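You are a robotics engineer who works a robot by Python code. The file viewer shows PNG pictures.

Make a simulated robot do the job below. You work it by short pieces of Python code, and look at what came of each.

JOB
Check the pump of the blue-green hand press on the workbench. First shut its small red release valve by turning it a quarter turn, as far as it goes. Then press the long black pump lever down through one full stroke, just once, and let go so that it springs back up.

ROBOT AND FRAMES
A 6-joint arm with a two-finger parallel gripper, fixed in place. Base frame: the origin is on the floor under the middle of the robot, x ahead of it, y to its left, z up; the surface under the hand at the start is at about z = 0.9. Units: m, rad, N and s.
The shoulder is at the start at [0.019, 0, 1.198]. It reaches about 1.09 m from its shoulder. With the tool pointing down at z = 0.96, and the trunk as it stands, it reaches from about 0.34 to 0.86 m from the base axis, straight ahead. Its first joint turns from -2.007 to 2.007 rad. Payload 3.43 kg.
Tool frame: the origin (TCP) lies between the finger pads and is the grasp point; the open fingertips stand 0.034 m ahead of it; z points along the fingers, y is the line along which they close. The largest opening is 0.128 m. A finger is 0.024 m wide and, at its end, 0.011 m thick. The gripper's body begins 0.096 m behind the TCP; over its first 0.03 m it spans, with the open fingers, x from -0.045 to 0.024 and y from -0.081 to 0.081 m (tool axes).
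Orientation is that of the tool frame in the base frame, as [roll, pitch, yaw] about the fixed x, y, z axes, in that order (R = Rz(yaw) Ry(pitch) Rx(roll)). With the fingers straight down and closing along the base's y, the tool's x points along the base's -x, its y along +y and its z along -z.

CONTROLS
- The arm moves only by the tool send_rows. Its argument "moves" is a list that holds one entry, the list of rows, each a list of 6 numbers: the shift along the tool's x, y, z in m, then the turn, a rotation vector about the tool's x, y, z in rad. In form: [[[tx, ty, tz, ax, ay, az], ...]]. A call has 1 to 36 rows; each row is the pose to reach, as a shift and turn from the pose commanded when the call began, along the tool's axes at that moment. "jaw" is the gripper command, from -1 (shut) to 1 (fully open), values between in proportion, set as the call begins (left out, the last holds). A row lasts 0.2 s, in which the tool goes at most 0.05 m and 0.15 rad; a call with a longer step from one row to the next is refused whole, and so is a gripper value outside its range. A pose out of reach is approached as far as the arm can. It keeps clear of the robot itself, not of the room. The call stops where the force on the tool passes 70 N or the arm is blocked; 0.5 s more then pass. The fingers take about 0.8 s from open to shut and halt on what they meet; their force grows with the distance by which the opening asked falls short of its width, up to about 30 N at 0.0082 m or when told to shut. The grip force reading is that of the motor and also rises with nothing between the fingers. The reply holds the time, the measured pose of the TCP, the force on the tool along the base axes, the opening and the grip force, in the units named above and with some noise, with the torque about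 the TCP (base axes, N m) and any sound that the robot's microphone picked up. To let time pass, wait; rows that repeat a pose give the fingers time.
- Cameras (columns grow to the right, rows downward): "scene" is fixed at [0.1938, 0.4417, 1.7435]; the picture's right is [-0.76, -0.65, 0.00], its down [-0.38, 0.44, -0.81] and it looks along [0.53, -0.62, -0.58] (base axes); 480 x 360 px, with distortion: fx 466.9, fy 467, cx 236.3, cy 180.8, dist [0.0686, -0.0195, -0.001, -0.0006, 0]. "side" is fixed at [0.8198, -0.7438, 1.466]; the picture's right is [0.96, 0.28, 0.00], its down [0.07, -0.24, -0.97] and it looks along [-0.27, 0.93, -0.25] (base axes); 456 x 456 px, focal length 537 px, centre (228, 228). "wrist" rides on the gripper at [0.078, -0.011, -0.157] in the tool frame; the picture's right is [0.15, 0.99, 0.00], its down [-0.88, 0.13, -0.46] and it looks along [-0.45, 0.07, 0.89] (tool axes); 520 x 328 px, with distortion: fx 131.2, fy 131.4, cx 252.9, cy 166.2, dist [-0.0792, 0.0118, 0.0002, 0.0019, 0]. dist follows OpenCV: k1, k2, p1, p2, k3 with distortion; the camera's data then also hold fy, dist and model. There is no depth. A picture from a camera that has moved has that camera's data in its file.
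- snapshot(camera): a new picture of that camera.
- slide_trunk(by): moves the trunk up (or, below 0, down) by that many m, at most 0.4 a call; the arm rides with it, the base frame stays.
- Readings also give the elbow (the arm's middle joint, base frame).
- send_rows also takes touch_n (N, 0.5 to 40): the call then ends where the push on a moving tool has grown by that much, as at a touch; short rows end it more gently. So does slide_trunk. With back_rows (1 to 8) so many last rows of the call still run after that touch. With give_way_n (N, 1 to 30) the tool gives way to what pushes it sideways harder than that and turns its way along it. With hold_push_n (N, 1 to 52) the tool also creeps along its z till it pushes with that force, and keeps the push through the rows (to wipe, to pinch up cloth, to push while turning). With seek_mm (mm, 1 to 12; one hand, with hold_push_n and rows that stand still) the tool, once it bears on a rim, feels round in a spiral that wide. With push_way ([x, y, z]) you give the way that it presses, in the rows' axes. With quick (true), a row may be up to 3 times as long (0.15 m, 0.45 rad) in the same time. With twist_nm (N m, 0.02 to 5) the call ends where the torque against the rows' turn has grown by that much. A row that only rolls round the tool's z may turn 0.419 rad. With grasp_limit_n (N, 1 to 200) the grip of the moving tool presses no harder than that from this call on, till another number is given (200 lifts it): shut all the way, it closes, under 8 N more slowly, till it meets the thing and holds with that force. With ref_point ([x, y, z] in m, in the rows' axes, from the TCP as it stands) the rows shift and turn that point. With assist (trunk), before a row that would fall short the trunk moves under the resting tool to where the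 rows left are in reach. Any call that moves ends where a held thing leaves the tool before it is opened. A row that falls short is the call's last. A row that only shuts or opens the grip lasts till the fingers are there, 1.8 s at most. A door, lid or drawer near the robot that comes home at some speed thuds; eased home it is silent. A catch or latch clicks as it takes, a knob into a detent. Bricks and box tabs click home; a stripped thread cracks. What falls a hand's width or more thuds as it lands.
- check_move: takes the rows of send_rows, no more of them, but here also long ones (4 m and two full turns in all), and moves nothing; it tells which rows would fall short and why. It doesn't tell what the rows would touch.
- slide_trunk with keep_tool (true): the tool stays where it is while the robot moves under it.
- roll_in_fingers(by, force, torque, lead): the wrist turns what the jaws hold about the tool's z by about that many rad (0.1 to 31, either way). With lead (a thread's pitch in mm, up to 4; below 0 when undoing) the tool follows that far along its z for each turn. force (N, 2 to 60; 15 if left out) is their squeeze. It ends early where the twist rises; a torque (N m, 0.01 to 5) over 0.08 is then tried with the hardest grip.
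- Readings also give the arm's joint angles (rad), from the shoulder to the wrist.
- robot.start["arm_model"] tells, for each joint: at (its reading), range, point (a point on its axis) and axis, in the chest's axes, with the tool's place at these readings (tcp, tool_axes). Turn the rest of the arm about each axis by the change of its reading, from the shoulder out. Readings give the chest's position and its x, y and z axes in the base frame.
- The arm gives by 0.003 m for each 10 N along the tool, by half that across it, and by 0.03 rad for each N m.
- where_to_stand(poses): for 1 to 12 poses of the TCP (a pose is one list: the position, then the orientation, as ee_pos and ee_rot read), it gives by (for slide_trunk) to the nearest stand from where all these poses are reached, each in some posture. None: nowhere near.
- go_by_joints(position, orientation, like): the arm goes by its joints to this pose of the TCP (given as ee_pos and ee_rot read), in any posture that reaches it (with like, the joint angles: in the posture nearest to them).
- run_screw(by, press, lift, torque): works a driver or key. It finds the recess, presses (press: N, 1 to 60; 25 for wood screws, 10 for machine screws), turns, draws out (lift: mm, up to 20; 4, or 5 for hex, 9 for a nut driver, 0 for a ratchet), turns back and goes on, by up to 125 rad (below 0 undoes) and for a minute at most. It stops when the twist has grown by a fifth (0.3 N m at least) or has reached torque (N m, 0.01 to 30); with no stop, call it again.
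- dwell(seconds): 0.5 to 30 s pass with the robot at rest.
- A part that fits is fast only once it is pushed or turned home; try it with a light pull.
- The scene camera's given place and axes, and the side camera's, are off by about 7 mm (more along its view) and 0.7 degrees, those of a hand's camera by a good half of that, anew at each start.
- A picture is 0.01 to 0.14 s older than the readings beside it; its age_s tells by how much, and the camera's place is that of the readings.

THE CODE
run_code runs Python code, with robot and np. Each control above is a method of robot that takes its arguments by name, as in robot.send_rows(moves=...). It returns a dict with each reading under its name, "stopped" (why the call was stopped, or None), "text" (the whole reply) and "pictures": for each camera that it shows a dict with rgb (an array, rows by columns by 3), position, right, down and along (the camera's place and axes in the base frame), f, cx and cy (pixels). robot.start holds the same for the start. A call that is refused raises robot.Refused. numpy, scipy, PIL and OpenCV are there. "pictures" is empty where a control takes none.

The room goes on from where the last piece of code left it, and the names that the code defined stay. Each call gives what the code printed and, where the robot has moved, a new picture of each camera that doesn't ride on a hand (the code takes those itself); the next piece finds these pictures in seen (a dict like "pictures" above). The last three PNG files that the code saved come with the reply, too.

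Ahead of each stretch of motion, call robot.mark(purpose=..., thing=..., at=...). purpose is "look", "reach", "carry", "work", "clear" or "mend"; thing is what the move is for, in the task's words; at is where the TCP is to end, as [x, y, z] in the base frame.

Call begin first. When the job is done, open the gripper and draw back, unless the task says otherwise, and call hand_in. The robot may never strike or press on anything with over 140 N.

Request:
begin()

```text
The code runs in /workdir/runs/start0.
time_s: 0.0
ee_pos: [0.5595, -0.0895, 1.4706]
ee_rot: [-3.14, 0.0, -3.141]
contact_force: [-0.3, -0.5, -1.1]
ft_torque: [-0.03, 0.03, 0.03]
opening: 0.1281
grasp_force: 0.1
joint angles: [0.162, 0.255, 0.0, 1.105, 0.0, 1.78, -0.164]
elbow: [0.1654, -0.0259, 1.5926]
trunk travel left (down, up): [-0.713, 0.077]
chest position: [0.0198, -0.0007, 1.1979]
chest axes: [[1.0, -0.0002, 0.0], [0.0002, 1.0, 0.0], [0.0, 0.0, 1.0]]
at 0 s; pictures: scene, side
```

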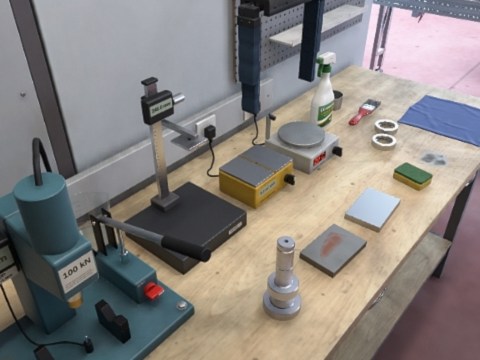

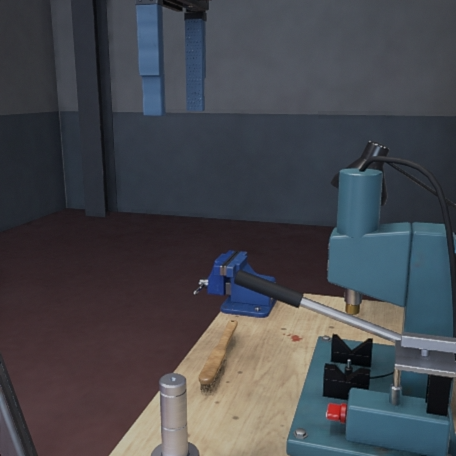

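```python
from PIL import Image
import cv2
print(robot.start.keys())
P=robot.start['pictures']
for k,v in P.items(): print(k,{a:b for a,b in v.items() if a!='rgb'})
print(robot.start['arm_model'])
def crop(rgb,box,s,name):
    im=Image.fromarray(rgb).crop(box); im=im.resize((im.width*s,im.height*s),Image.BICUBIC); im.save(name)
crop(P['scene']['rgb'],(60,180,230,350),6,'a.png')
crop(P['side']['rgb'],(220,250,456,456),4,'b.png')
w=robot.snapshot(camera='wrist')
print({a:b for a,b in w['pictures']['wrist'].items() if a!='rgb'})
crop(w['pictures']['wrist']['rgb'],(0,0,520,328),2,'c.png')
```

```text
dict_keys(['stopped', 'text', 'time_s', 'ee_pos', 'ee_rot', 'contact_force', 'ft_torque', 'opening', 'grasp_force', 'joint angles', 'elbow', 'trunk travel left (down, up)', 'chest position', 'chest axes', 'pictures', 'arm_model'])
scene {'position': array([0.1938, 0.4417, 1.7435]), 'right': array([-0.7582, -0.652 ,  0.    ]), 'down': array([-0.3803,  0.4423, -0.8122]), 'along': array([ 0.5296, -0.6158, -0.5833]), 'f': 466.9, 'cx': 236.3, 'cy': 180.8, 'fy': 467.0, 'dist': array([ 0.0686, -0.0195, -0.001 , -0.0006,  0.    ]), 'model': 'radial', 'age_s': 0.034}
wrist {'position': array([ 0.4839, -0.1006,  1.6284]), 'right': array([-1.477e-01,  9.890e-01, -7.000e-04]), 'down': array([0.8795, 0.1317, 0.4574]), 'along': array([ 0.4524,  0.067 , -0.8893]), 'f': 131.2, 'cx': 252.9, 'cy': 166.2, 'fy': 131.4, 'dist': array([-0.0792,  0.0118,  0.0002,  0.0019,  0.    ]), 'model': 'radial', 'age_s': 0.028}
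side {'position': array([ 0.8198, -0.7438,  1.466 ]), 'right': array([0.9593, 0.2823, 0.    ]), 'down': array([ 0.0706, -0.2399, -0.9682]), 'along': array([-0.2733,  0.9288, -0.2501]), 'f': 536.8, 'cx': 228.0, 'cy': 228.0, 'age_s': 0.025}
{'at': [0.16284, 0.25569, 0.0, 1.10462, 0.00017, 1.78058, -0.16389], 'range': [[-1.95477, 1.95477], [-0.31416, 2.70526], [0.0, 0.0], [0.03491, 2.56563], [-2.86234, 2.86234], [-2.00713, 2.00713], [-3.00197, 3.00197]], 'point': [[0.0, 0.0, -0.0999], [0.0, 0.0, 0.0001], [0.0314, -0.0052, 0.122], [0.144, -0.0237, 0.3961], [0.2652, -0.0436, 0.4643], [0.5408, -0.0888, 0.524], [0.5409, -0.0888, 0.454]], 'axis': [[0.0, 0.0, -1.0], [0.1621, 0.9868, 0.0], [0.0, 0.0, 0.0], [0.1621, 0.9868, 0.0], [0.965, -0.1585, 0.209], [0.162, 0.9868, 0.0002], [0.0008, 0.0001, -1.0]], 'slides': [False, False, False, False, False, False, False], 'tcp': [0.541, -0.0888, 0.273], 'tool_axes': [[-1.0, -0.0011, -0.0008], [-0.0011, 1.0, 0.0001], [0.0008, 0.0001, -1.0]]}
{'position': array([ 0.4839, -0.1006,  1.6284]), 'right': array([-1.477e-01,  9.890e-01, -7.000e-04]), 'down': array([0.8795, 0.1317, 0.4574]), 'along': array([ 0.4524,  0.067 , -0.8893]), 'f': 131.2, 'cx': 252.9, 'cy': 166.2, 'fy': 131.4, 'dist': array([-0.0792,  0.0118,  0.0002,  0.0019,  0.    ]), 'model': 'radial', 'age_s': 0.028}
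at 0 s; pictures: a.png, b.png, c.png
```

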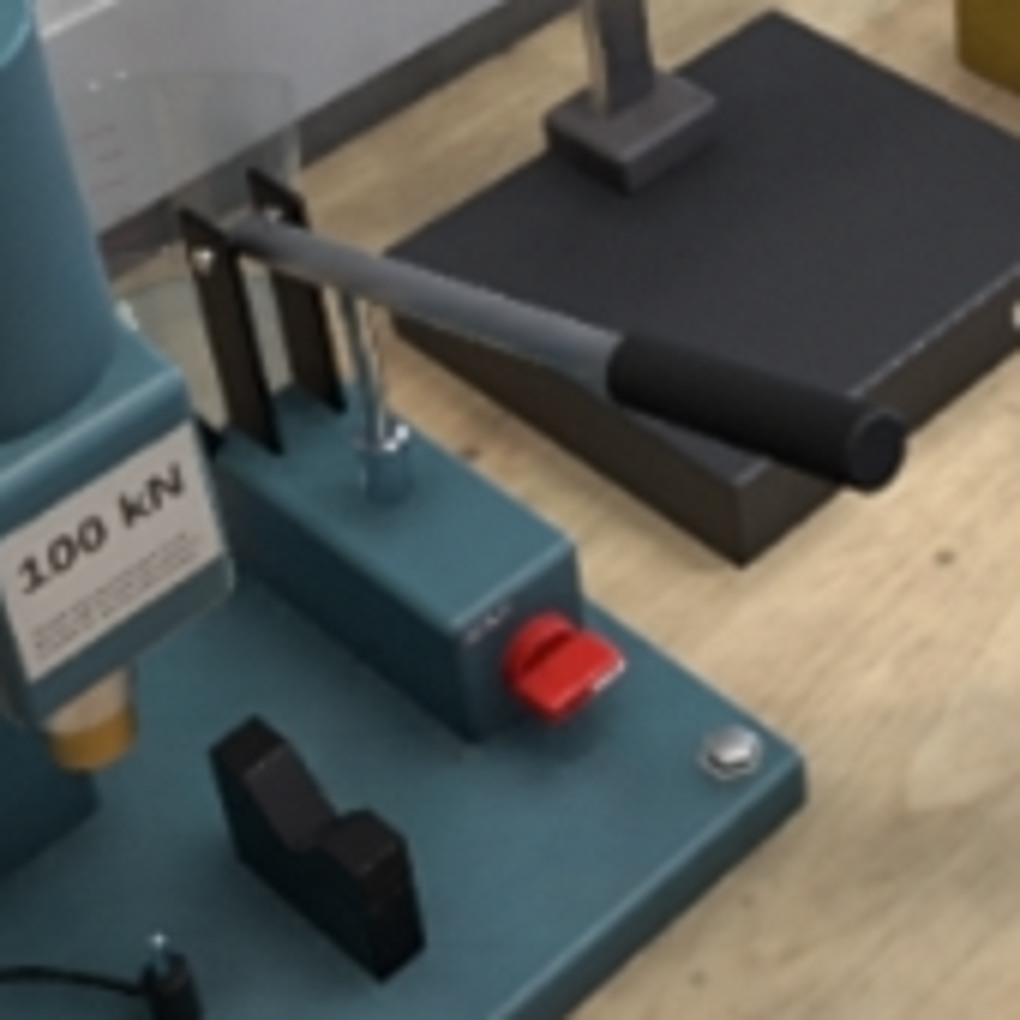

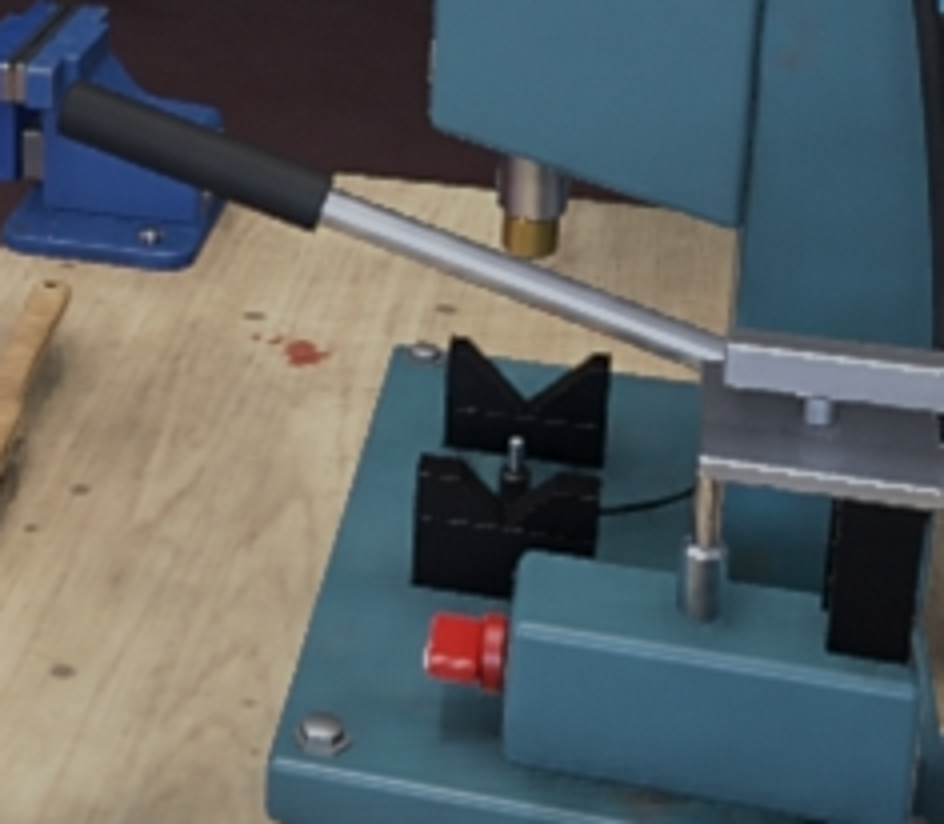

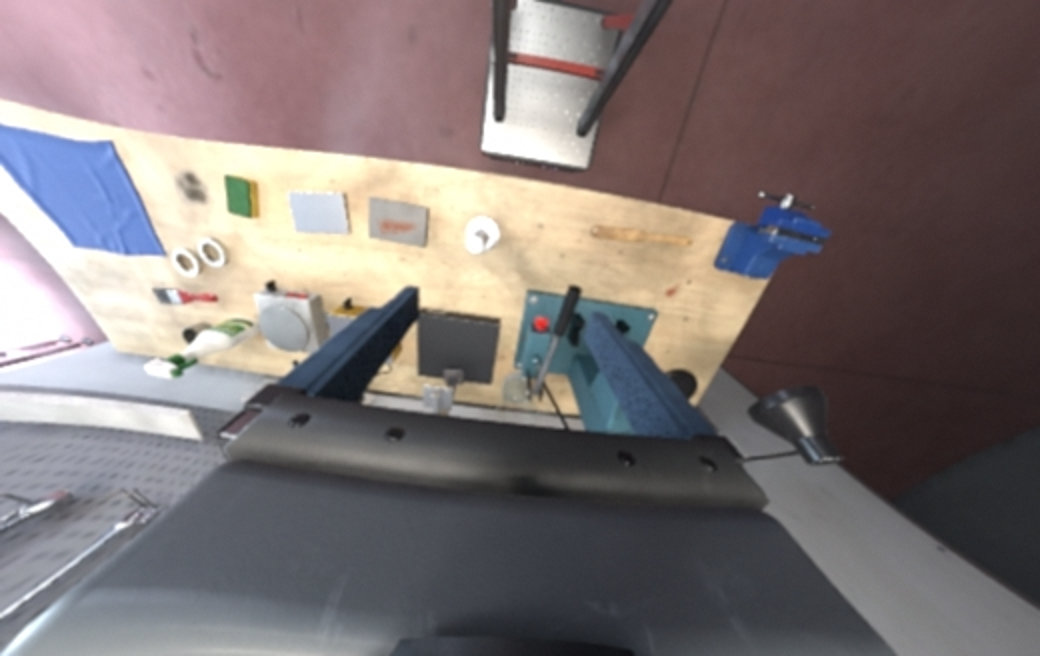

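```python
def avg(cam,n=12):
    L=[robot.snapshot(camera=cam)['pictures'][cam] for _ in range(n)]
    d=dict(L[-1]); d['rgb']=np.mean([l['rgb'].astype(float) for l in L],0).round().astype(np.uint8); return d
S=avg('scene'); D=avg('side'); W0=avg('wrist')
def crop(rgb,box,s,name,g=1.0):
    a=(255*(rgb/255.)**g).astype(np.uint8)
    im=Image.fromarray(a).crop(box); im=im.resize((im.width*s,im.height*s),Image.LANCZOS); im.save(name)
crop(S['rgb'],(120,260,200,330),14,'a.png',.8)
crop(D['rgb'],(280,380,380,456),11,'b.png',.8)
crop(W0['rgb'],(220,95,340,215),9,'c.png')
```

```text
at 0 s; pictures: a.png, b.png, c.png
```

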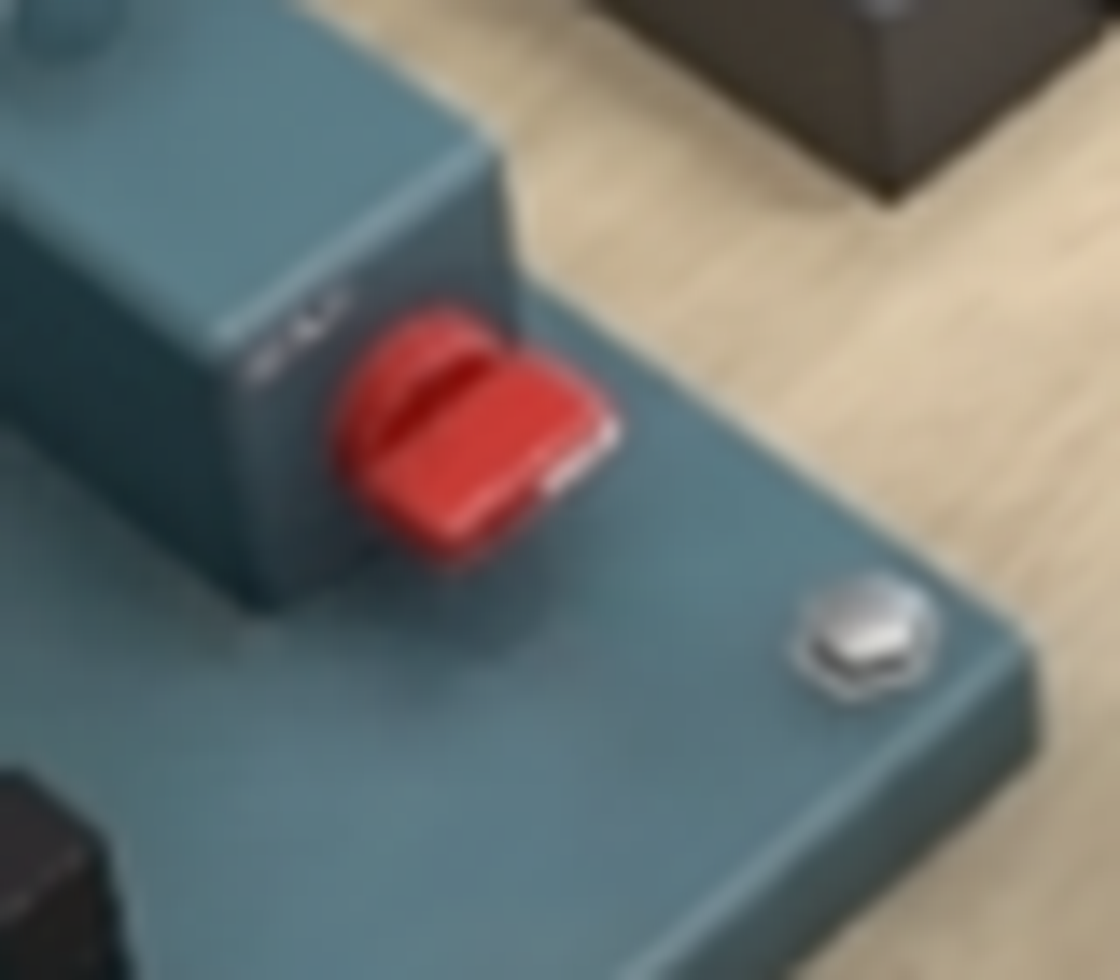

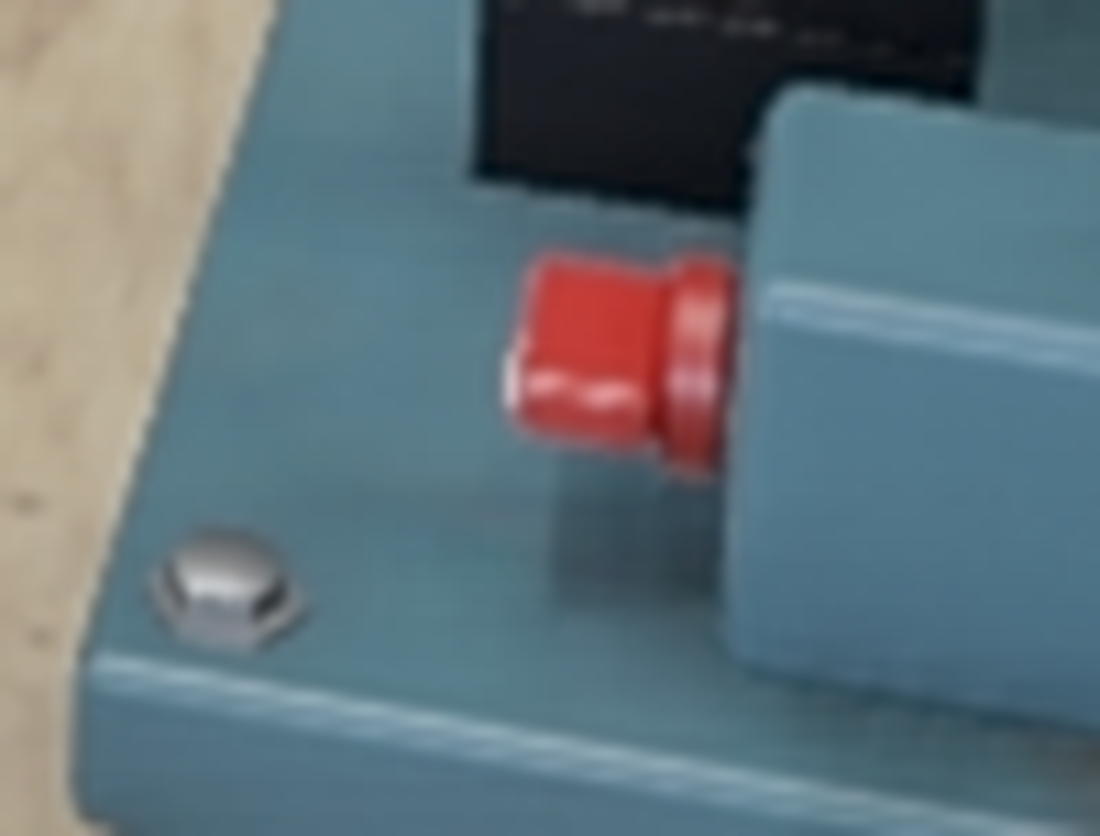

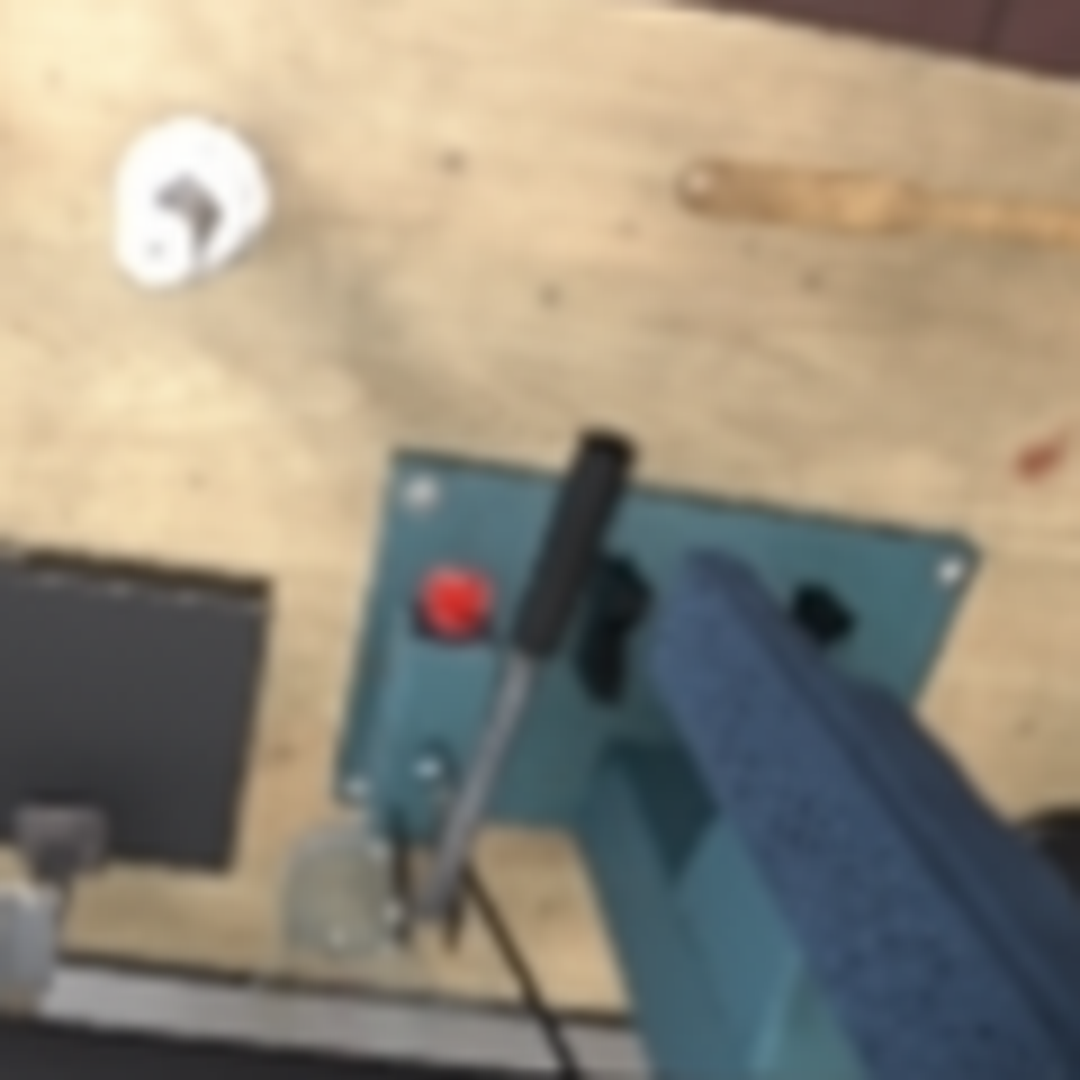

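```python
from scipy.spatial.transform import Rotation as Rot
def Kd(c): return np.array([[c['f'],0,c['cx']],[0,c.get('fy',c['f']),c['cy']],[0,0,1.]]), np.array(c.get('dist',np.zeros(5)),float)
def Rc(c): return np.array([c['right'],c['down'],c['along']]).T
def ray(c,uv):
    K,d=Kd(c); p=cv2.undistortPointsIter(np.array([[uv]],float),K,d,None,None,(3,100,1e-9))[0,0]
    v=Rc(c)@np.array([p[0],p[1],1]); return np.array(c['position']),v/np.linalg.norm(v)
def proj(c,X):
    K,d=Kd(c); X=np.atleast_2d(X).astype(float); Xc=(X-c['position'])@Rc(c)
    return cv2.projectPoints(Xc,np.zeros(3),np.zeros(3),K,d)[0][:,0]
def tri(obs):
    A=np.zeros((3,3));b=np.zeros(3)
    for c,uv in obs:
        o,v=ray(c,uv);M=np.eye(3)-np.outer(v,v);A+=M;b+=M@o
    X=np.linalg.solve(A,b); return X,[np.round(proj(c,X)[0]-uv,1) for c,uv in obs]
def onz(c,uv,z):
    o,v=ray(c,uv); return o+v*(z-o[2])/v[2]
def px(box,s,x,y): return np.array([box[0]+x/s-.5,box[1]+y/s-.5])
s1=lambda x,y:px((60,180),6,x,y); s2=lambda x,y:px((120,260),14,x,y)
d1=lambda x,y:px((220,250),4,x,y); d2=lambda x,y:px((280,380),11,x,y)
w2=lambda x,y:px((220,95),9,x,y)
np.set_printoptions(precision=4,suppress=True)
L={'bolt':[(S,s2(868,618)),(D,d2(225,565)),(W0,w2(421,492))],
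'corner':[(S,s2(1030,640)),(D,d2(88,660)),(W0,w2(395,455))],
'tabR':[(S,s2(618,415)),(D,d2(515,385))],
'tabL':[(S,s2(452,530)),(D,d2(538,255))],
'pumpFR':[(S,s2(495,145)),(D,d2(765,298))],
'pumpFL':[(S,s2(215,345)),(D,d2(790,88))],
'levend':[(S,s1(878,450)),(D,d1(68,107)),(W0,w2(607,445))],
'gripend':[(S,s1(625,368)),(D,d1(323,203)),(W0,w2(533,650))],
'cyl':[(S,s1(385,437)),(D,d1(706,548)),(W0,w2(430,768))],
'jack':[(S,(286,242)),(D,(172.5,380)),(W0,w2(157,247))]}
for k,o in L.items():
    print(k,*tri(o[:2]), tri(o) if len(o)>2 else '')
T=np.array(robot.start['ee_pos']);R=Rot.from_euler('xyz',robot.start['ee_rot']).as_matrix()
for c,n,box in((S,'a.png',(220,0,340,130)),(D,'b.png',(120,0,230,130))):
    im=np.array(Image.fromarray(c['rgb']).crop(box).resize(((box[2]-box[0])*8,(box[3]-box[1])*8),Image.LANCZOS))
    for sy in(-1,1):
        for x in(-.012,.012):
            for y in(.064,.075):
                p=(proj(c,T+R@[x,sy*y,.034])[0]+.5-box[:2])*8
                cv2.circle(im,tuple(int(q) for q in p),3,(255,0,0),-1)
    Image.fromarray(im).save(n)
```

```text
bolt [0.719  0.0113 0.9357] [array([0.4, 0.2]), array([ 0.6, -0.2])] (array([0.7194, 0.0104, 0.9357]), [array([ 0.6, -0.1]), array([0.8, 0.1]), array([ 0.2, -0.1])])
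corner [ 0.7019 -0.006   0.9282] [array([0.3, 0.2]), array([ 0.5, -0.2])] (array([ 0.7019, -0.0077,  0.928 ]), [array([ 0.9, -0.2]), array([0.3, 0.6]), array([0.3, 0.2])])
tabR [0.758  0.0244 0.9643] [array([0.3, 0.2]), array([ 0.5, -0.2])] 
tabL [0.7582 0.0566 0.9663] [array([0.5, 0.3]), array([ 0.8, -0.4])] 
pumpFR [0.793  0.0147 0.9913] [array([0.5, 0.3]), array([ 0.7, -0.4])] 
pumpFL [0.7928 0.0695 0.9928] [array([0.5, 0.4]), array([ 0.7, -0.4])] 
levend [0.6051 0.0403 1.177 ] [array([1. , 0.5]), array([ 1.1, -0.4])] (array([0.6058, 0.0402, 1.1771]), [array([0.7, 0.2]), array([ 1.5, -0.5]), array([-0. , -0.3])])
gripend [0.709  0.0445 1.1471] [array([1.4, 1. ]), array([ 1.8, -1. ])] (array([0.7113, 0.0424, 1.1475]), [array([ 1.4, -0.3]), array([ 3.1, -0.5]), array([ 0.4, -0.8])])
cyl [0.86   0.0416 1.0217] [array([0.2, 0.2]), array([ 0.4, -0.2])] (array([0.8615, 0.0385, 1.022 ]), [array([ 0.9, -1. ]), array([1.5, 0.8]), array([ 0.6, -0.3])])
jack [ 0.5696 -0.1507  1.0926] [array([0.5, 0.1]), array([ 0.8, -0.1])] (array([ 0.5705, -0.1514,  1.0927]), [array([ 0.4, -0.3]), array([1.2, 0.2]), array([ 0.1, -0.3])])
at 0 s; pictures: a.png, b.png
```

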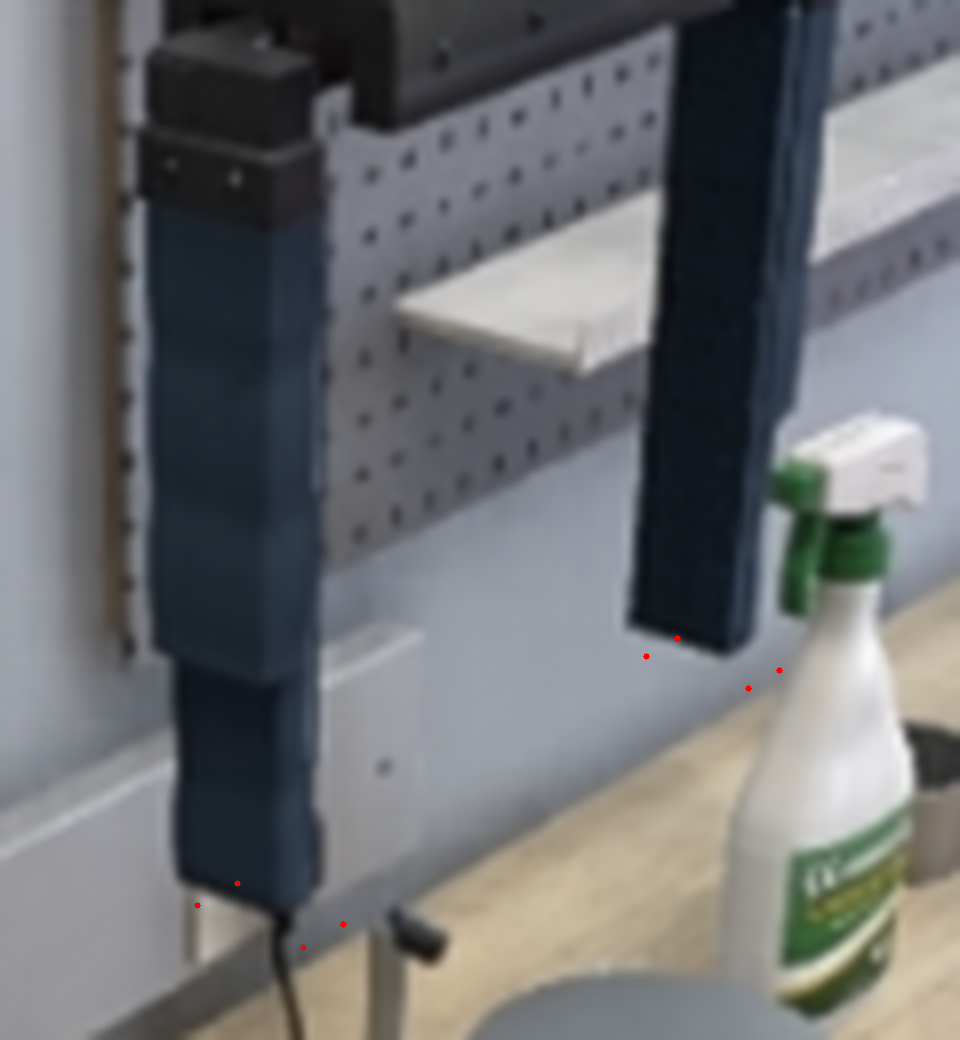

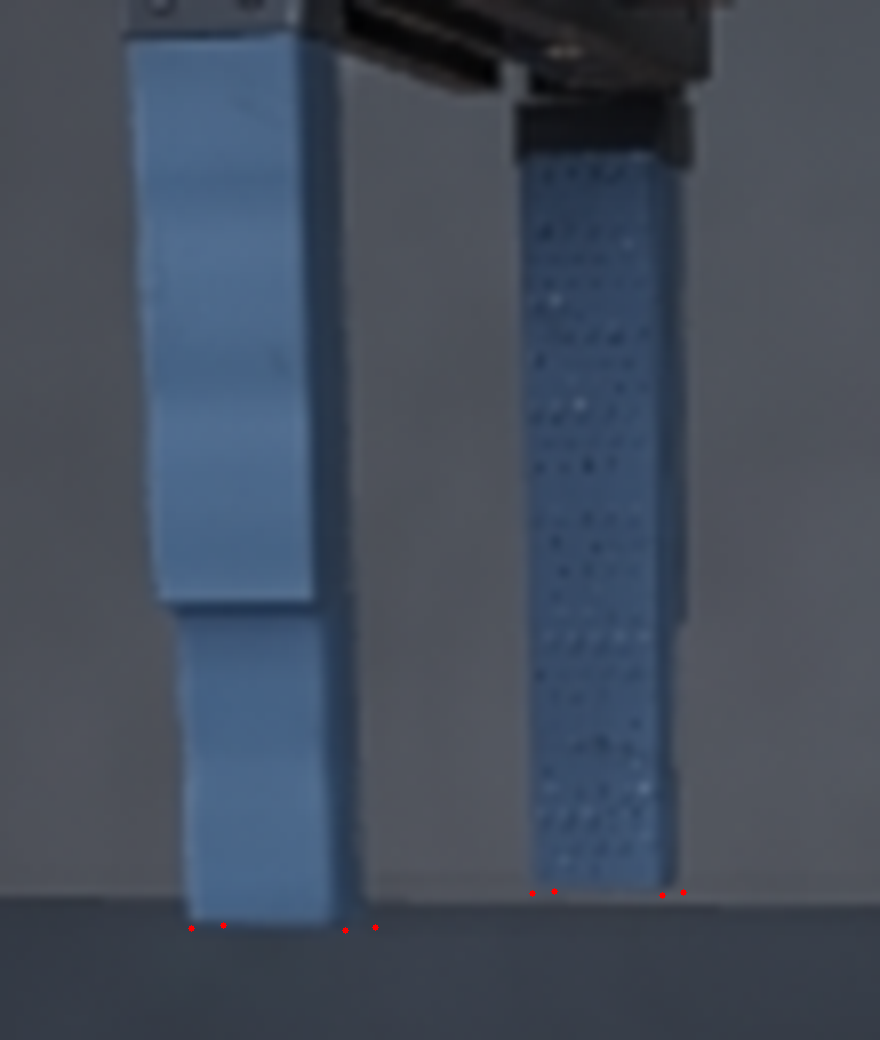

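```python
from scipy.optimize import least_squares
AM=robot.start['arm_model']; q0=np.array(AM['at']); CH=np.array(robot.start['chest position'])
def fk(q,ch=None,allp=False):
    ch=CH if ch is None else ch
    Rm=np.eye(3);t=np.zeros(3);pts=[]
    for i in range(7):
        a=np.array(AM['axis'][i],float);p=np.array(AM['point'][i])
        pts.append(Rm@p+t+ch)
        if np.linalg.norm(a)<.5: continue
        r=Rot.from_rotvec(a/np.linalg.norm(a)*(q[i]-q0[i])).as_matrix()
        t=t+Rm@(p-r@p);Rm=Rm@r
    X=Rm@np.array(AM['tcp'])+t+ch; Rt=Rm@np.array(AM['tool_axes']).T
    return (X,Rt,np.array(pts)) if allp else (X,Rt)
def ik(X,Rt,qi,ch=None):
    def f(q):
        x,r=fk(q,ch); return np.r_[x-X,.3*Rot.from_matrix(r.T@Rt).as_rotvec(),q[2]]
    s=least_squares(f,qi); return s.x,s.cost
def ori(tilt,roll,yaw=0):
    # tool z forward, 'tilt' deg below level; roll 0 = camera below, + = clockwise seen from the robot
    t=np.radians(tilt); z=np.array([np.cos(t),0,-np.sin(t)]); y=np.array([0,1.,0]); x=np.cross(y,z)
    return Rot.from_euler('z',yaw,degrees=True).as_matrix()@np.array([x,y,z]).T@Rot.from_euler('z',roll,degrees=True).as_matrix()
V=np.array([0.766,0.0405,0.962])
for roll in(-180,-90,0,90,180):
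    Rt=ori(20,roll); print(roll,ik(V-Rt[:,2]*.026,Rt,[0,.6,0,2,0,-.7,np.radians(roll)]))
def onx(c,uv,x):
    o,v=ray(c,uv); return o+v*(x-o[0])/v[0]
for p in((245,372),(350,295),(215,345),(495,145),(255,610)): print(onx(S,s2(*p),.791))
ys=np.linspace(.08,0,800);zs=np.linspace(1.005,.925,800);Y,Z=np.meshgrid(ys,zs)
uv=proj(S,np.c_[np.full(Y.size,.791),Y.ravel(),Z.ravel()]).reshape(800,800,2).astype(np.float32)
Image.fromarray(np.clip(cv2.remap(S['rgb'],uv[...,0],uv[...,1],cv2.INTER_CUBIC)*1.8,0,255).astype(np.uint8)).save('a.png')
Image.fromarray(np.clip(S['rgb'][265:310,128:172]*1.8,0,255).astype(np.uint8)).resize((880,900),Image.NEAREST).save('b.png')
print('bench edge',onz(S,(318,355),.9),onz(S,(478,172),.9),onz(D,(110,455),.9))
print('plate bottom',tri([(S,s2(1040,750)),(D,d2(78,812))]))
def ony(c,uv,y):
    o,v=ray(c,uv); return o+v*(y-o[1])/v[1]
print('pivot',ony(S,s1(238,237),.041),tri([(S,s1(238,237)),(W0,w2(428,915))]))
for p in((68,107),(323,203),(700,348)): print(ony(D,d1(*p),.041))
```

```text
-180 (array([-0.0845,  0.8303, -0.    ,  2.0456,  0.0972, -0.9571, -3.1689]), np.float64(1.561036242030805e-28))
-90 (array([-0.0846,  0.8302, -0.    ,  2.0456,  0.0973, -0.957 , -1.5981]), np.float64(9.633588694654457e-29))
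0 (array([-0.0845,  0.8301,  0.    ,  2.0456,  0.0973, -0.9569, -0.0273]), np.float64(2.496653659811695e-28))
90 (array([-0.0844,  0.8302,  0.    ,  2.0456,  0.0971, -0.9569,  1.5435]), np.float64(2.149081880153814e-28))
180 (array([-0.0845,  0.8303,  0.    ,  2.0456,  0.0972, -0.9571,  3.1143]), np.float64(1.4157388756788244e-28))
[0.791  0.0674 0.9875]
[0.791  0.0473 0.9873]
[0.791  0.0717 0.997 ]
[0.791  0.0173 0.9957]
[0.791  0.0729 0.9387]
bench edge [ 0.4398 -0.0981  0.9   ] [ 0.4165 -0.9772  0.9   ] [ 0.4299 -0.087   0.9   ]
plate bottom (array([ 0.7013, -0.0059,  0.9026]), [array([0.3, 0.2]), array([ 0.5, -0.2])])
pivot [0.9343 0.041  1.0755] (array([0.9312, 0.0426, 1.0782]), [array([-0.,  0.]), array([0., 0.])])
[0.6031 0.041  1.1758]
[0.7067 0.041  1.1465]
[0.851  0.041  1.1045]
at 0 s; pictures: a.png, b.png
```

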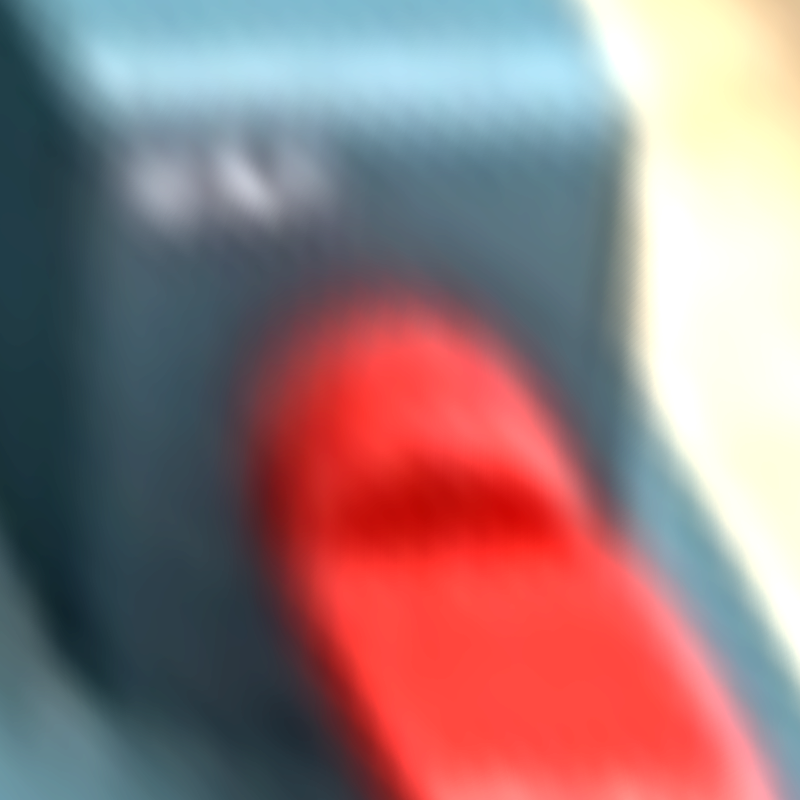

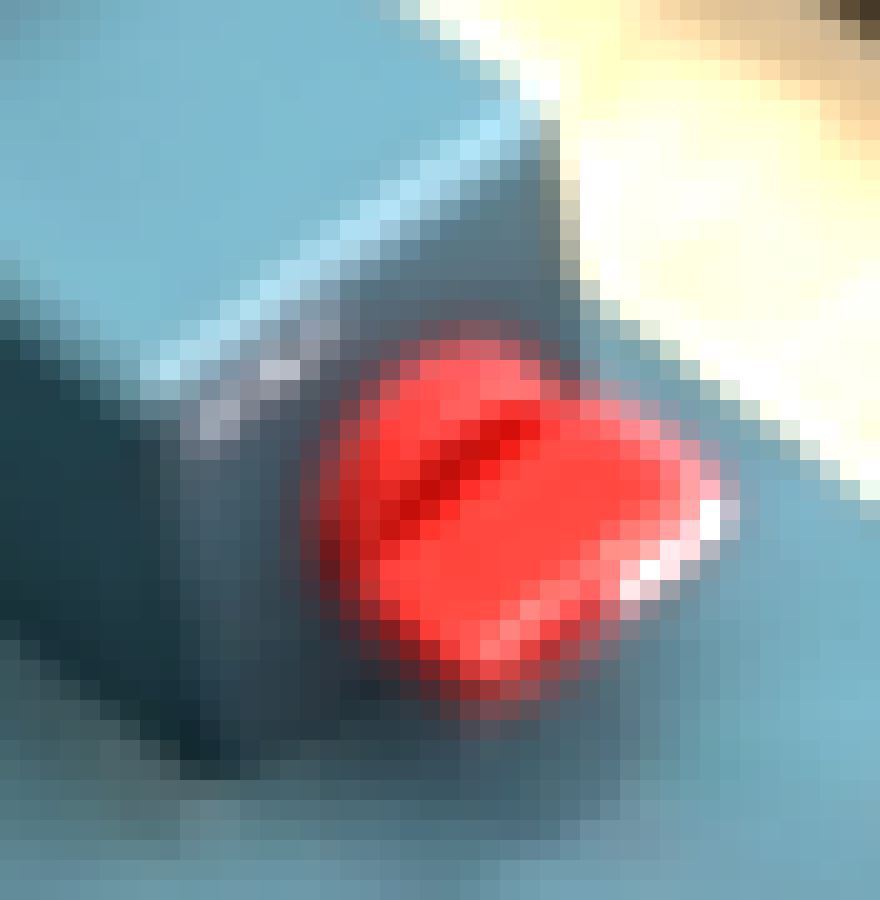

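```python
from scipy.interpolate import CubicSpline, PchipInterpolator
cmdX=np.array(robot.start['ee_pos']);cmdR=Rot.from_euler('xyz',robot.start['ee_rot']).as_matrix()
def rows_of(poses): return [[*map(float,cmdR.T@(X-cmdX)),*map(float,Rot.from_matrix(cmdR.T@Rt).as_rotvec())] for X,Rt in poses]
def steps(poses):
    p=[(cmdX,cmdR)]+list(poses)
    return max(np.linalg.norm(a[0]-b[0]) for a,b in zip(p,p[1:])),max(Rot.from_matrix(a[1].T@b[1]).magnitude() for a,b in zip(p,p[1:]))
def go(poses,**k):
    global cmdX,cmdR,last
    last=robot.send_rows(moves=[rows_of(poses)],**k); print(last['text'])
    if last['stopped'] is None and not any(a in k for a in('give_way_n','hold_push_n')): cmdX,cmdR=poses[-1]
    else: cmdX=np.array(last['ee_pos']);cmdR=Rot.from_euler('xyz',last['ee_rot']).as_matrix()
    return last
def segd(P,a,b):
    a=np.array(a);b=np.array(b);t=np.clip((P-a)@(b-a)/((b-a)@(b-a)),0,1);return np.linalg.norm(P-a-t[:,None]*(b-a),axis=1)
def box(x,y,z,n=5): return np.array(np.meshgrid(np.linspace(*x,n),np.linspace(*y,n),np.linspace(*z,n))).reshape(3,-1).T
def handpts(op): return np.r_[box((-.012,.012),(-op/2-.016,op/2+.016),(-.096,.034),7),box((-.045,.024),(-.081,.081),(-.126,-.096)),box((-.05,.05),(-.055,.055),(-.3,-.126),7),box((.05,.1),(-.035,.025),(-.185,-.145))]
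def clear(X,Rt,op=.03):
    Pn=handpts(op)@Rt.T+X
    return np.array([segd(Pn,(.604,.041,1.177),(.932,.041,1.078)).min()-.013,segd(Pn,(.57,-.15,.9),(.57,-.15,1.09)).min()-.04,Pn[:,2].min()-.9])
RC=ori(23,90); XC=V-ori(20,90)[:,2]*(.026+.085)+[0,0,.005]
qC,_=ik(XC,RC,[0,.6,0,2,0,-.7,1.5])
qB,_=ik(np.array([.50,0.,1.19]),ori(52,50),[0,.3,0,2,0,.3,.8])
print(qB,qC)
qs=np.array(robot.start['joint angles'])
sp=CubicSpline([0,.58,1],[qs,qB,qC],bc_type='natural')
N=22;u=np.linspace(0,1,N+1)[1:];u=.5*u+.5*(3*u**2-2*u**3)
off=cmdX-fk(qs)[0];print(off)
path=[]
for t in u:
    q=sp(t); q[4]=qC[4]*np.clip((t-.75)/.25,0,1); X,Rt=fk(q); X=X+off*(1-t); path.append((X,Rt)); print(q.round(2),X.round(3),clear(X,Rt).round(3))
print(steps(path)); print(robot.check_move(moves=[rows_of(path)])['text'])
```

```text
[-0.0019 -0.1619  0.      2.4105 -0.0057  0.2298  0.8797] [-0.0997  0.6548  0.      2.2847  0.1115 -0.9683  1.5464]
[-0.0013 -0.0004 -0.0005]
[ 0.15  0.22  0.    1.18  0.    1.71 -0.12] [ 0.557 -0.085  1.46 ] [0.256 0.298 0.526]
[ 0.15  0.17  0.    1.28  0.    1.63 -0.06] [ 0.553 -0.079  1.447] [0.243 0.286 0.512]
[0.13 0.12 0.   1.38 0.   1.53 0.01] [ 0.547 -0.072  1.431] [0.227 0.271 0.496]
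[0.12 0.06 0.   1.5  0.   1.43 0.09] [ 0.539 -0.065  1.411] [0.208 0.254 0.475]
[0.11 0.   0.   1.63 0.   1.31 0.17] [ 0.529 -0.057  1.388] [0.188 0.234 0.451]
[ 0.09 -0.06  0.    1.76  0.    1.18  0.26] [ 0.519 -0.049  1.362] [0.166 0.213 0.424]
[ 0.08 -0.11  0.    1.89  0.    1.05  0.35] [ 0.509 -0.04   1.334] [0.143 0.191 0.395]
[ 0.06 -0.16  0.    2.02  0.    0.9   0.45] [ 0.499 -0.032  1.304] [0.123 0.17  0.364]
[ 0.05 -0.19  0.    2.14  0.    0.76  0.55] [ 0.492 -0.024  1.275] [0.104 0.151 0.333]
[ 0.03 -0.21  0.    2.24  0.    0.6   0.64] [ 0.488 -0.017  1.247] [0.087 0.135 0.303]
[ 0.02 -0.2   0.    2.33  0.    0.45  0.74] [ 0.489 -0.01   1.221] [0.073 0.123 0.276]
[ 0.   -0.18  0.    2.39  0.    0.29  0.84] [ 0.495 -0.003  1.198] [0.059 0.113 0.252]
[-0.01 -0.13  0.    2.43  0.    0.14  0.93] [0.508 0.004 1.178] [0.044 0.106 0.232]
[-0.02 -0.06  0.    2.45  0.   -0.02  1.02] [0.526 0.011 1.16 ] [0.03  0.103 0.213]
[-0.04  0.03  0.    2.45  0.   -0.17  1.11] [0.548 0.019 1.142] [0.023 0.105 0.195]
[-0.05  0.12  0.    2.44  0.01 -0.31  1.19] [0.571 0.025 1.124] [0.02  0.113 0.177]
[-0.06  0.22  0.    2.42  0.03 -0.45  1.27] [0.594 0.03  1.104] [0.022 0.102 0.157]
[-0.07  0.33  0.    2.39  0.05 -0.58  1.34] [0.615 0.034 1.083] [0.025 0.099 0.137]
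[-0.08  0.42  0.    2.36  0.07 -0.7   1.4 ] [0.632 0.037 1.062] [0.003 0.098 0.117]
[-0.09  0.51  0.    2.33  0.09 -0.8   1.46] [0.646 0.038 1.041] [0.009 0.101 0.097]
[-0.09  0.59  0.    2.31  0.1  -0.89  1.51] [0.655 0.04  1.021] [0.026 0.101 0.079]
[-0.1   0.65  0.    2.28  0.11 -0.97  1.55] [0.662 0.041 1.005] [0.042 0.101 0.063]
(np.float64(0.03194516144615504), 0.10818245045112845)
every row is in reach
at 0 s; pictures: scene, side
```

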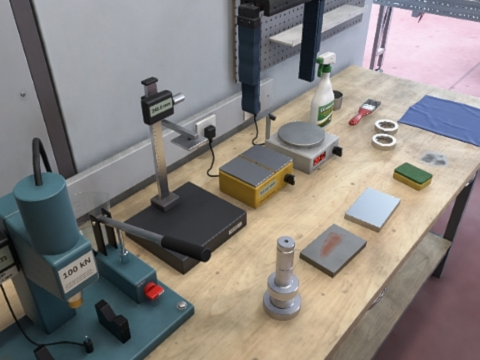

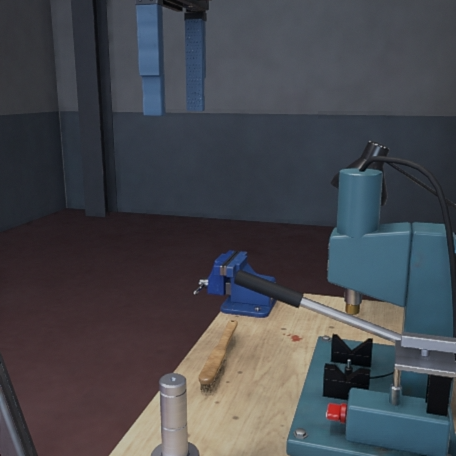

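```python
RC=ori(22,90); XC=V-ori(20,90)[:,2]*(.026+.085)+[0,0,.003]
qC,_=ik(XC,RC,[0,.6,0,2,0,-.7,1.5])
qB,_=ik(np.array([.475,-.01,1.17]),ori(62,42,-1.2),[0,.3,0,2,0,.3,.8])
qB2,_=ik(np.array([.56,.028,1.035]),ori(36,76,3),[0,.3,0,2,0,-.3,.8])
print(qB,qB2,qC)
sp=CubicSpline([0,.48,.8,1],[qs,qB,qB2,qC],bc_type='natural')
N=24;u=np.linspace(0,1,N+1)[1:];u=.5*u+.5*(3*u**2-2*u**3)
path=[]
for t in u:
    q=sp(t); q[4]=qC[4]*np.clip((t-.8)/.2,0,1); X,Rt=fk(q); X=X+off*(1-t); path.append((X,Rt)); print(q.round(2),X.round(3),clear(X,Rt).round(3))
print(steps(path)); print(robot.check_move(moves=[rows_of(path)])['text'])
```

```text
[ 0.0204 -0.139  -0.      2.3783 -0.0009  0.4137  0.7342] [-0.0533  0.361  -0.      2.5118  0.0013 -0.6735  1.3259] [-0.1001  0.6693  0.      2.2853  0.1104 -1.0008  1.5485]
[ 0.15  0.22 -0.    1.18  0.    1.72 -0.12] [ 0.555 -0.085  1.46 ] [0.256 0.298 0.526]
[ 0.15  0.17 -0.    1.27  0.    1.65 -0.07] [ 0.549 -0.079  1.447] [0.243 0.286 0.513]
[ 0.14  0.12 -0.    1.37  0.    1.57 -0.01] [ 0.541 -0.072  1.431] [0.227 0.272 0.496]
[ 0.12  0.07 -0.    1.49  0.    1.48  0.05] [ 0.531 -0.065  1.411] [0.209 0.254 0.475]
[ 0.11  0.01 -0.    1.61  0.    1.37  0.13] [ 0.52  -0.057  1.387] [0.188 0.234 0.451]
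[ 0.1  -0.04 -0.    1.74  0.    1.26  0.21] [ 0.508 -0.049  1.359] [0.166 0.212 0.423]
[ 0.08 -0.09 -0.    1.87  0.    1.14  0.29] [ 0.497 -0.042  1.329] [0.144 0.189 0.391]
[ 0.07 -0.13 -0.    1.99  0.    1.    0.38] [ 0.487 -0.034  1.295] [0.123 0.166 0.356]
[ 0.06 -0.16 -0.    2.12  0.    0.85  0.47] [ 0.479 -0.027  1.26 ] [0.105 0.145 0.32 ]
[ 0.04 -0.17 -0.    2.23  0.    0.7   0.57] [ 0.474 -0.02   1.225] [0.092 0.127 0.283]
[ 0.03 -0.16 -0.    2.33  0.    0.53  0.67] [ 0.473 -0.014  1.19 ] [0.086 0.114 0.247]
[ 0.02 -0.12 -0.    2.41  0.    0.34  0.77] [ 0.476 -0.008  1.157] [0.085 0.106 0.213]
[ 0.   -0.07 -0.    2.47  0.    0.15  0.88] [ 0.484 -0.002  1.127] [0.088 0.104 0.182]
[-0.01  0.01 -0.    2.51  0.   -0.04  0.98] [0.495 0.004 1.101] [0.091 0.104 0.154]
[-0.02  0.09 -0.    2.54  0.   -0.23  1.08] [0.508 0.009 1.079] [0.09  0.105 0.132]
[-0.03  0.18 -0.    2.55  0.   -0.4   1.17] [0.523 0.015 1.061] [0.081 0.107 0.114]
[-0.04  0.27 -0.    2.54  0.   -0.54  1.25] [0.54  0.021 1.047] [0.072 0.112 0.1  ]
[-0.05  0.36 -0.    2.51  0.   -0.67  1.32] [0.558 0.028 1.036] [0.064 0.113 0.089]
[-0.06  0.43  0.    2.48  0.02 -0.76  1.38] [0.578 0.03  1.027] [0.056 0.108 0.081]
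[-0.07  0.49  0.    2.44  0.04 -0.83  1.43] [0.598 0.033 1.021] [0.048 0.104 0.076]
[-0.08  0.55  0.    2.4   0.06 -0.89  1.47] [0.617 0.035 1.015] [0.044 0.102 0.071]
[-0.09  0.59  0.    2.35  0.08 -0.93  1.5 ] [0.635 0.037 1.011] [0.044 0.102 0.068]
[-0.09  0.64  0.    2.32  0.1  -0.97  1.53] [0.65  0.039 1.007] [0.045 0.101 0.064]
[-0.1   0.67  0.    2.29  0.11 -1.    1.55] [0.662 0.041 1.003] [0.046 0.101 0.061]
(np.float64(0.036643397014147795), 0.11943947461018702)
every row is in reach
at 0 s; pictures: scene, side
```

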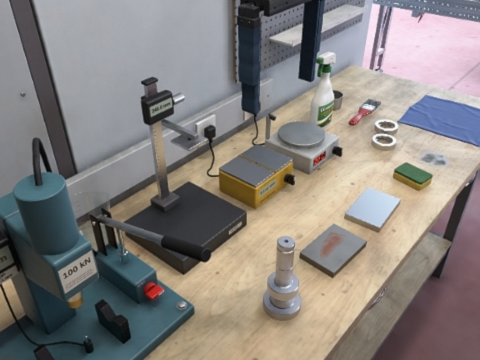

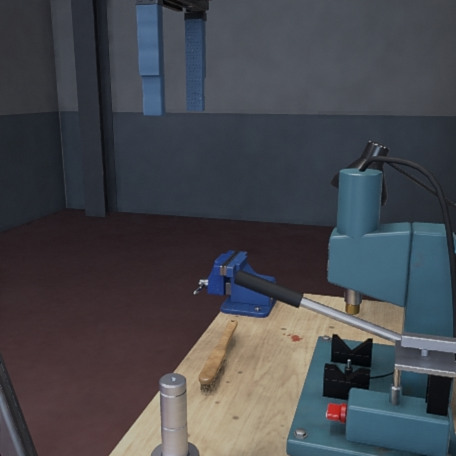

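```python
robot.mark(purpose='reach',thing='small red release valve',at=[0.742,0.0405,0.971])
go(path[:19],jaw=-0.5)
W1=avg('wrist',6); crop(W1['rgb'],(0,0,520,328),2,'a.png'); r1=last
```

```text
time_s: 4.5
ee_pos: [0.5806, 0.0311, 1.028]
ee_rot: [2.158, 0.155, 1.716]
contact_force: [0.2, 0.7, 0.3]
ft_torque: [0.01, 0.0, 0.01]
opening: 0.0318
grasp_force: 0.0
joint angles: [-0.065, 0.426, 0.0, 2.475, 0.028, -0.752, 1.375]
elbow: [0.2311, 0.016, 1.5642]
joints allow a turn about the tool's z of: [1.571, -4.363]
trunk travel left (down, up): [-0.713, 0.077]
chest position: [0.0198, -0.0007, 1.1979]
chest axes: [[1.0, 0.0, 0.0], [0.0, 1.0, 0.0], [0.0, 0.0, 1.0]]
at 4 s; pictures: scene, side, a.png
```

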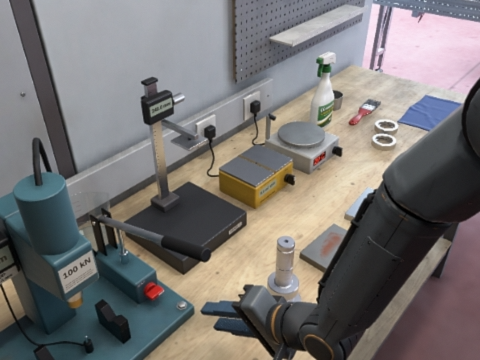

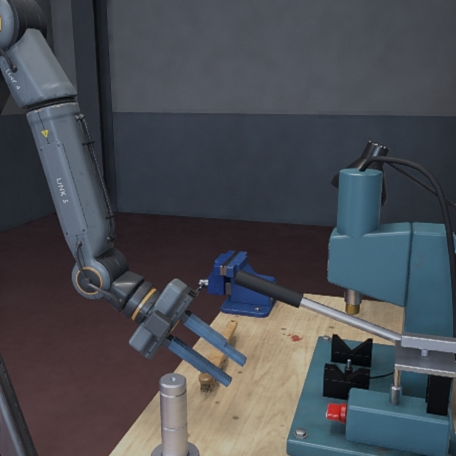

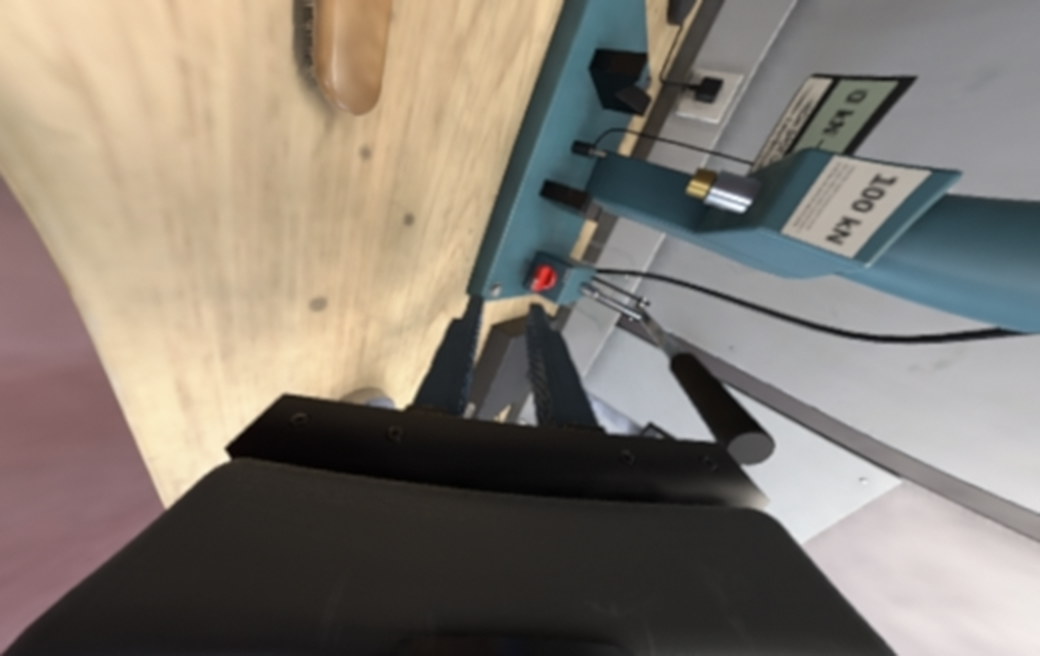

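```python
S1=avg('scene',6);D1=avg('side',6)
def pose(r): return np.array(r['ee_pos']),Rot.from_euler('xyz',r['ee_rot']).as_matrix()
def overlay(c,box,s,name,pts,g=.75):
    a=(255*(c['rgb']/255.)**g).astype(np.uint8)
    im=np.array(Image.fromarray(a).crop(box).resize(((box[2]-box[0])*s,(box[3]-box[1])*s),Image.LANCZOS))
    for p in (proj(c,np.array(pts))+.5-box[:2])*s: cv2.circle(im,tuple(int(q) for q in p),3,(255,255,0),-1)
    Image.fromarray(im).save(name)
def tips(r):
    T,R=pose(r);o=r['opening']/2
    return [T+R@[x,sy*y,.034] for sy in(-1,1) for x in(-.0115,.0115) for y in(o,o+.010)]
tab=list(box((.757,.778),(.0235,.0575),(.958,.966),2))
overlay(S1,(140,270,260,350),9,'a.png',tips(r1)+tab)
overlay(D1,(190,330,270,400),12,'b.png',tips(r1))
overlay(W1,(220,110,310,190),12,'c.png',tips(r1)+tab+[[.719,.011,.9357]])
```

```text
at 4 s; pictures: a.png, b.png, c.png
```

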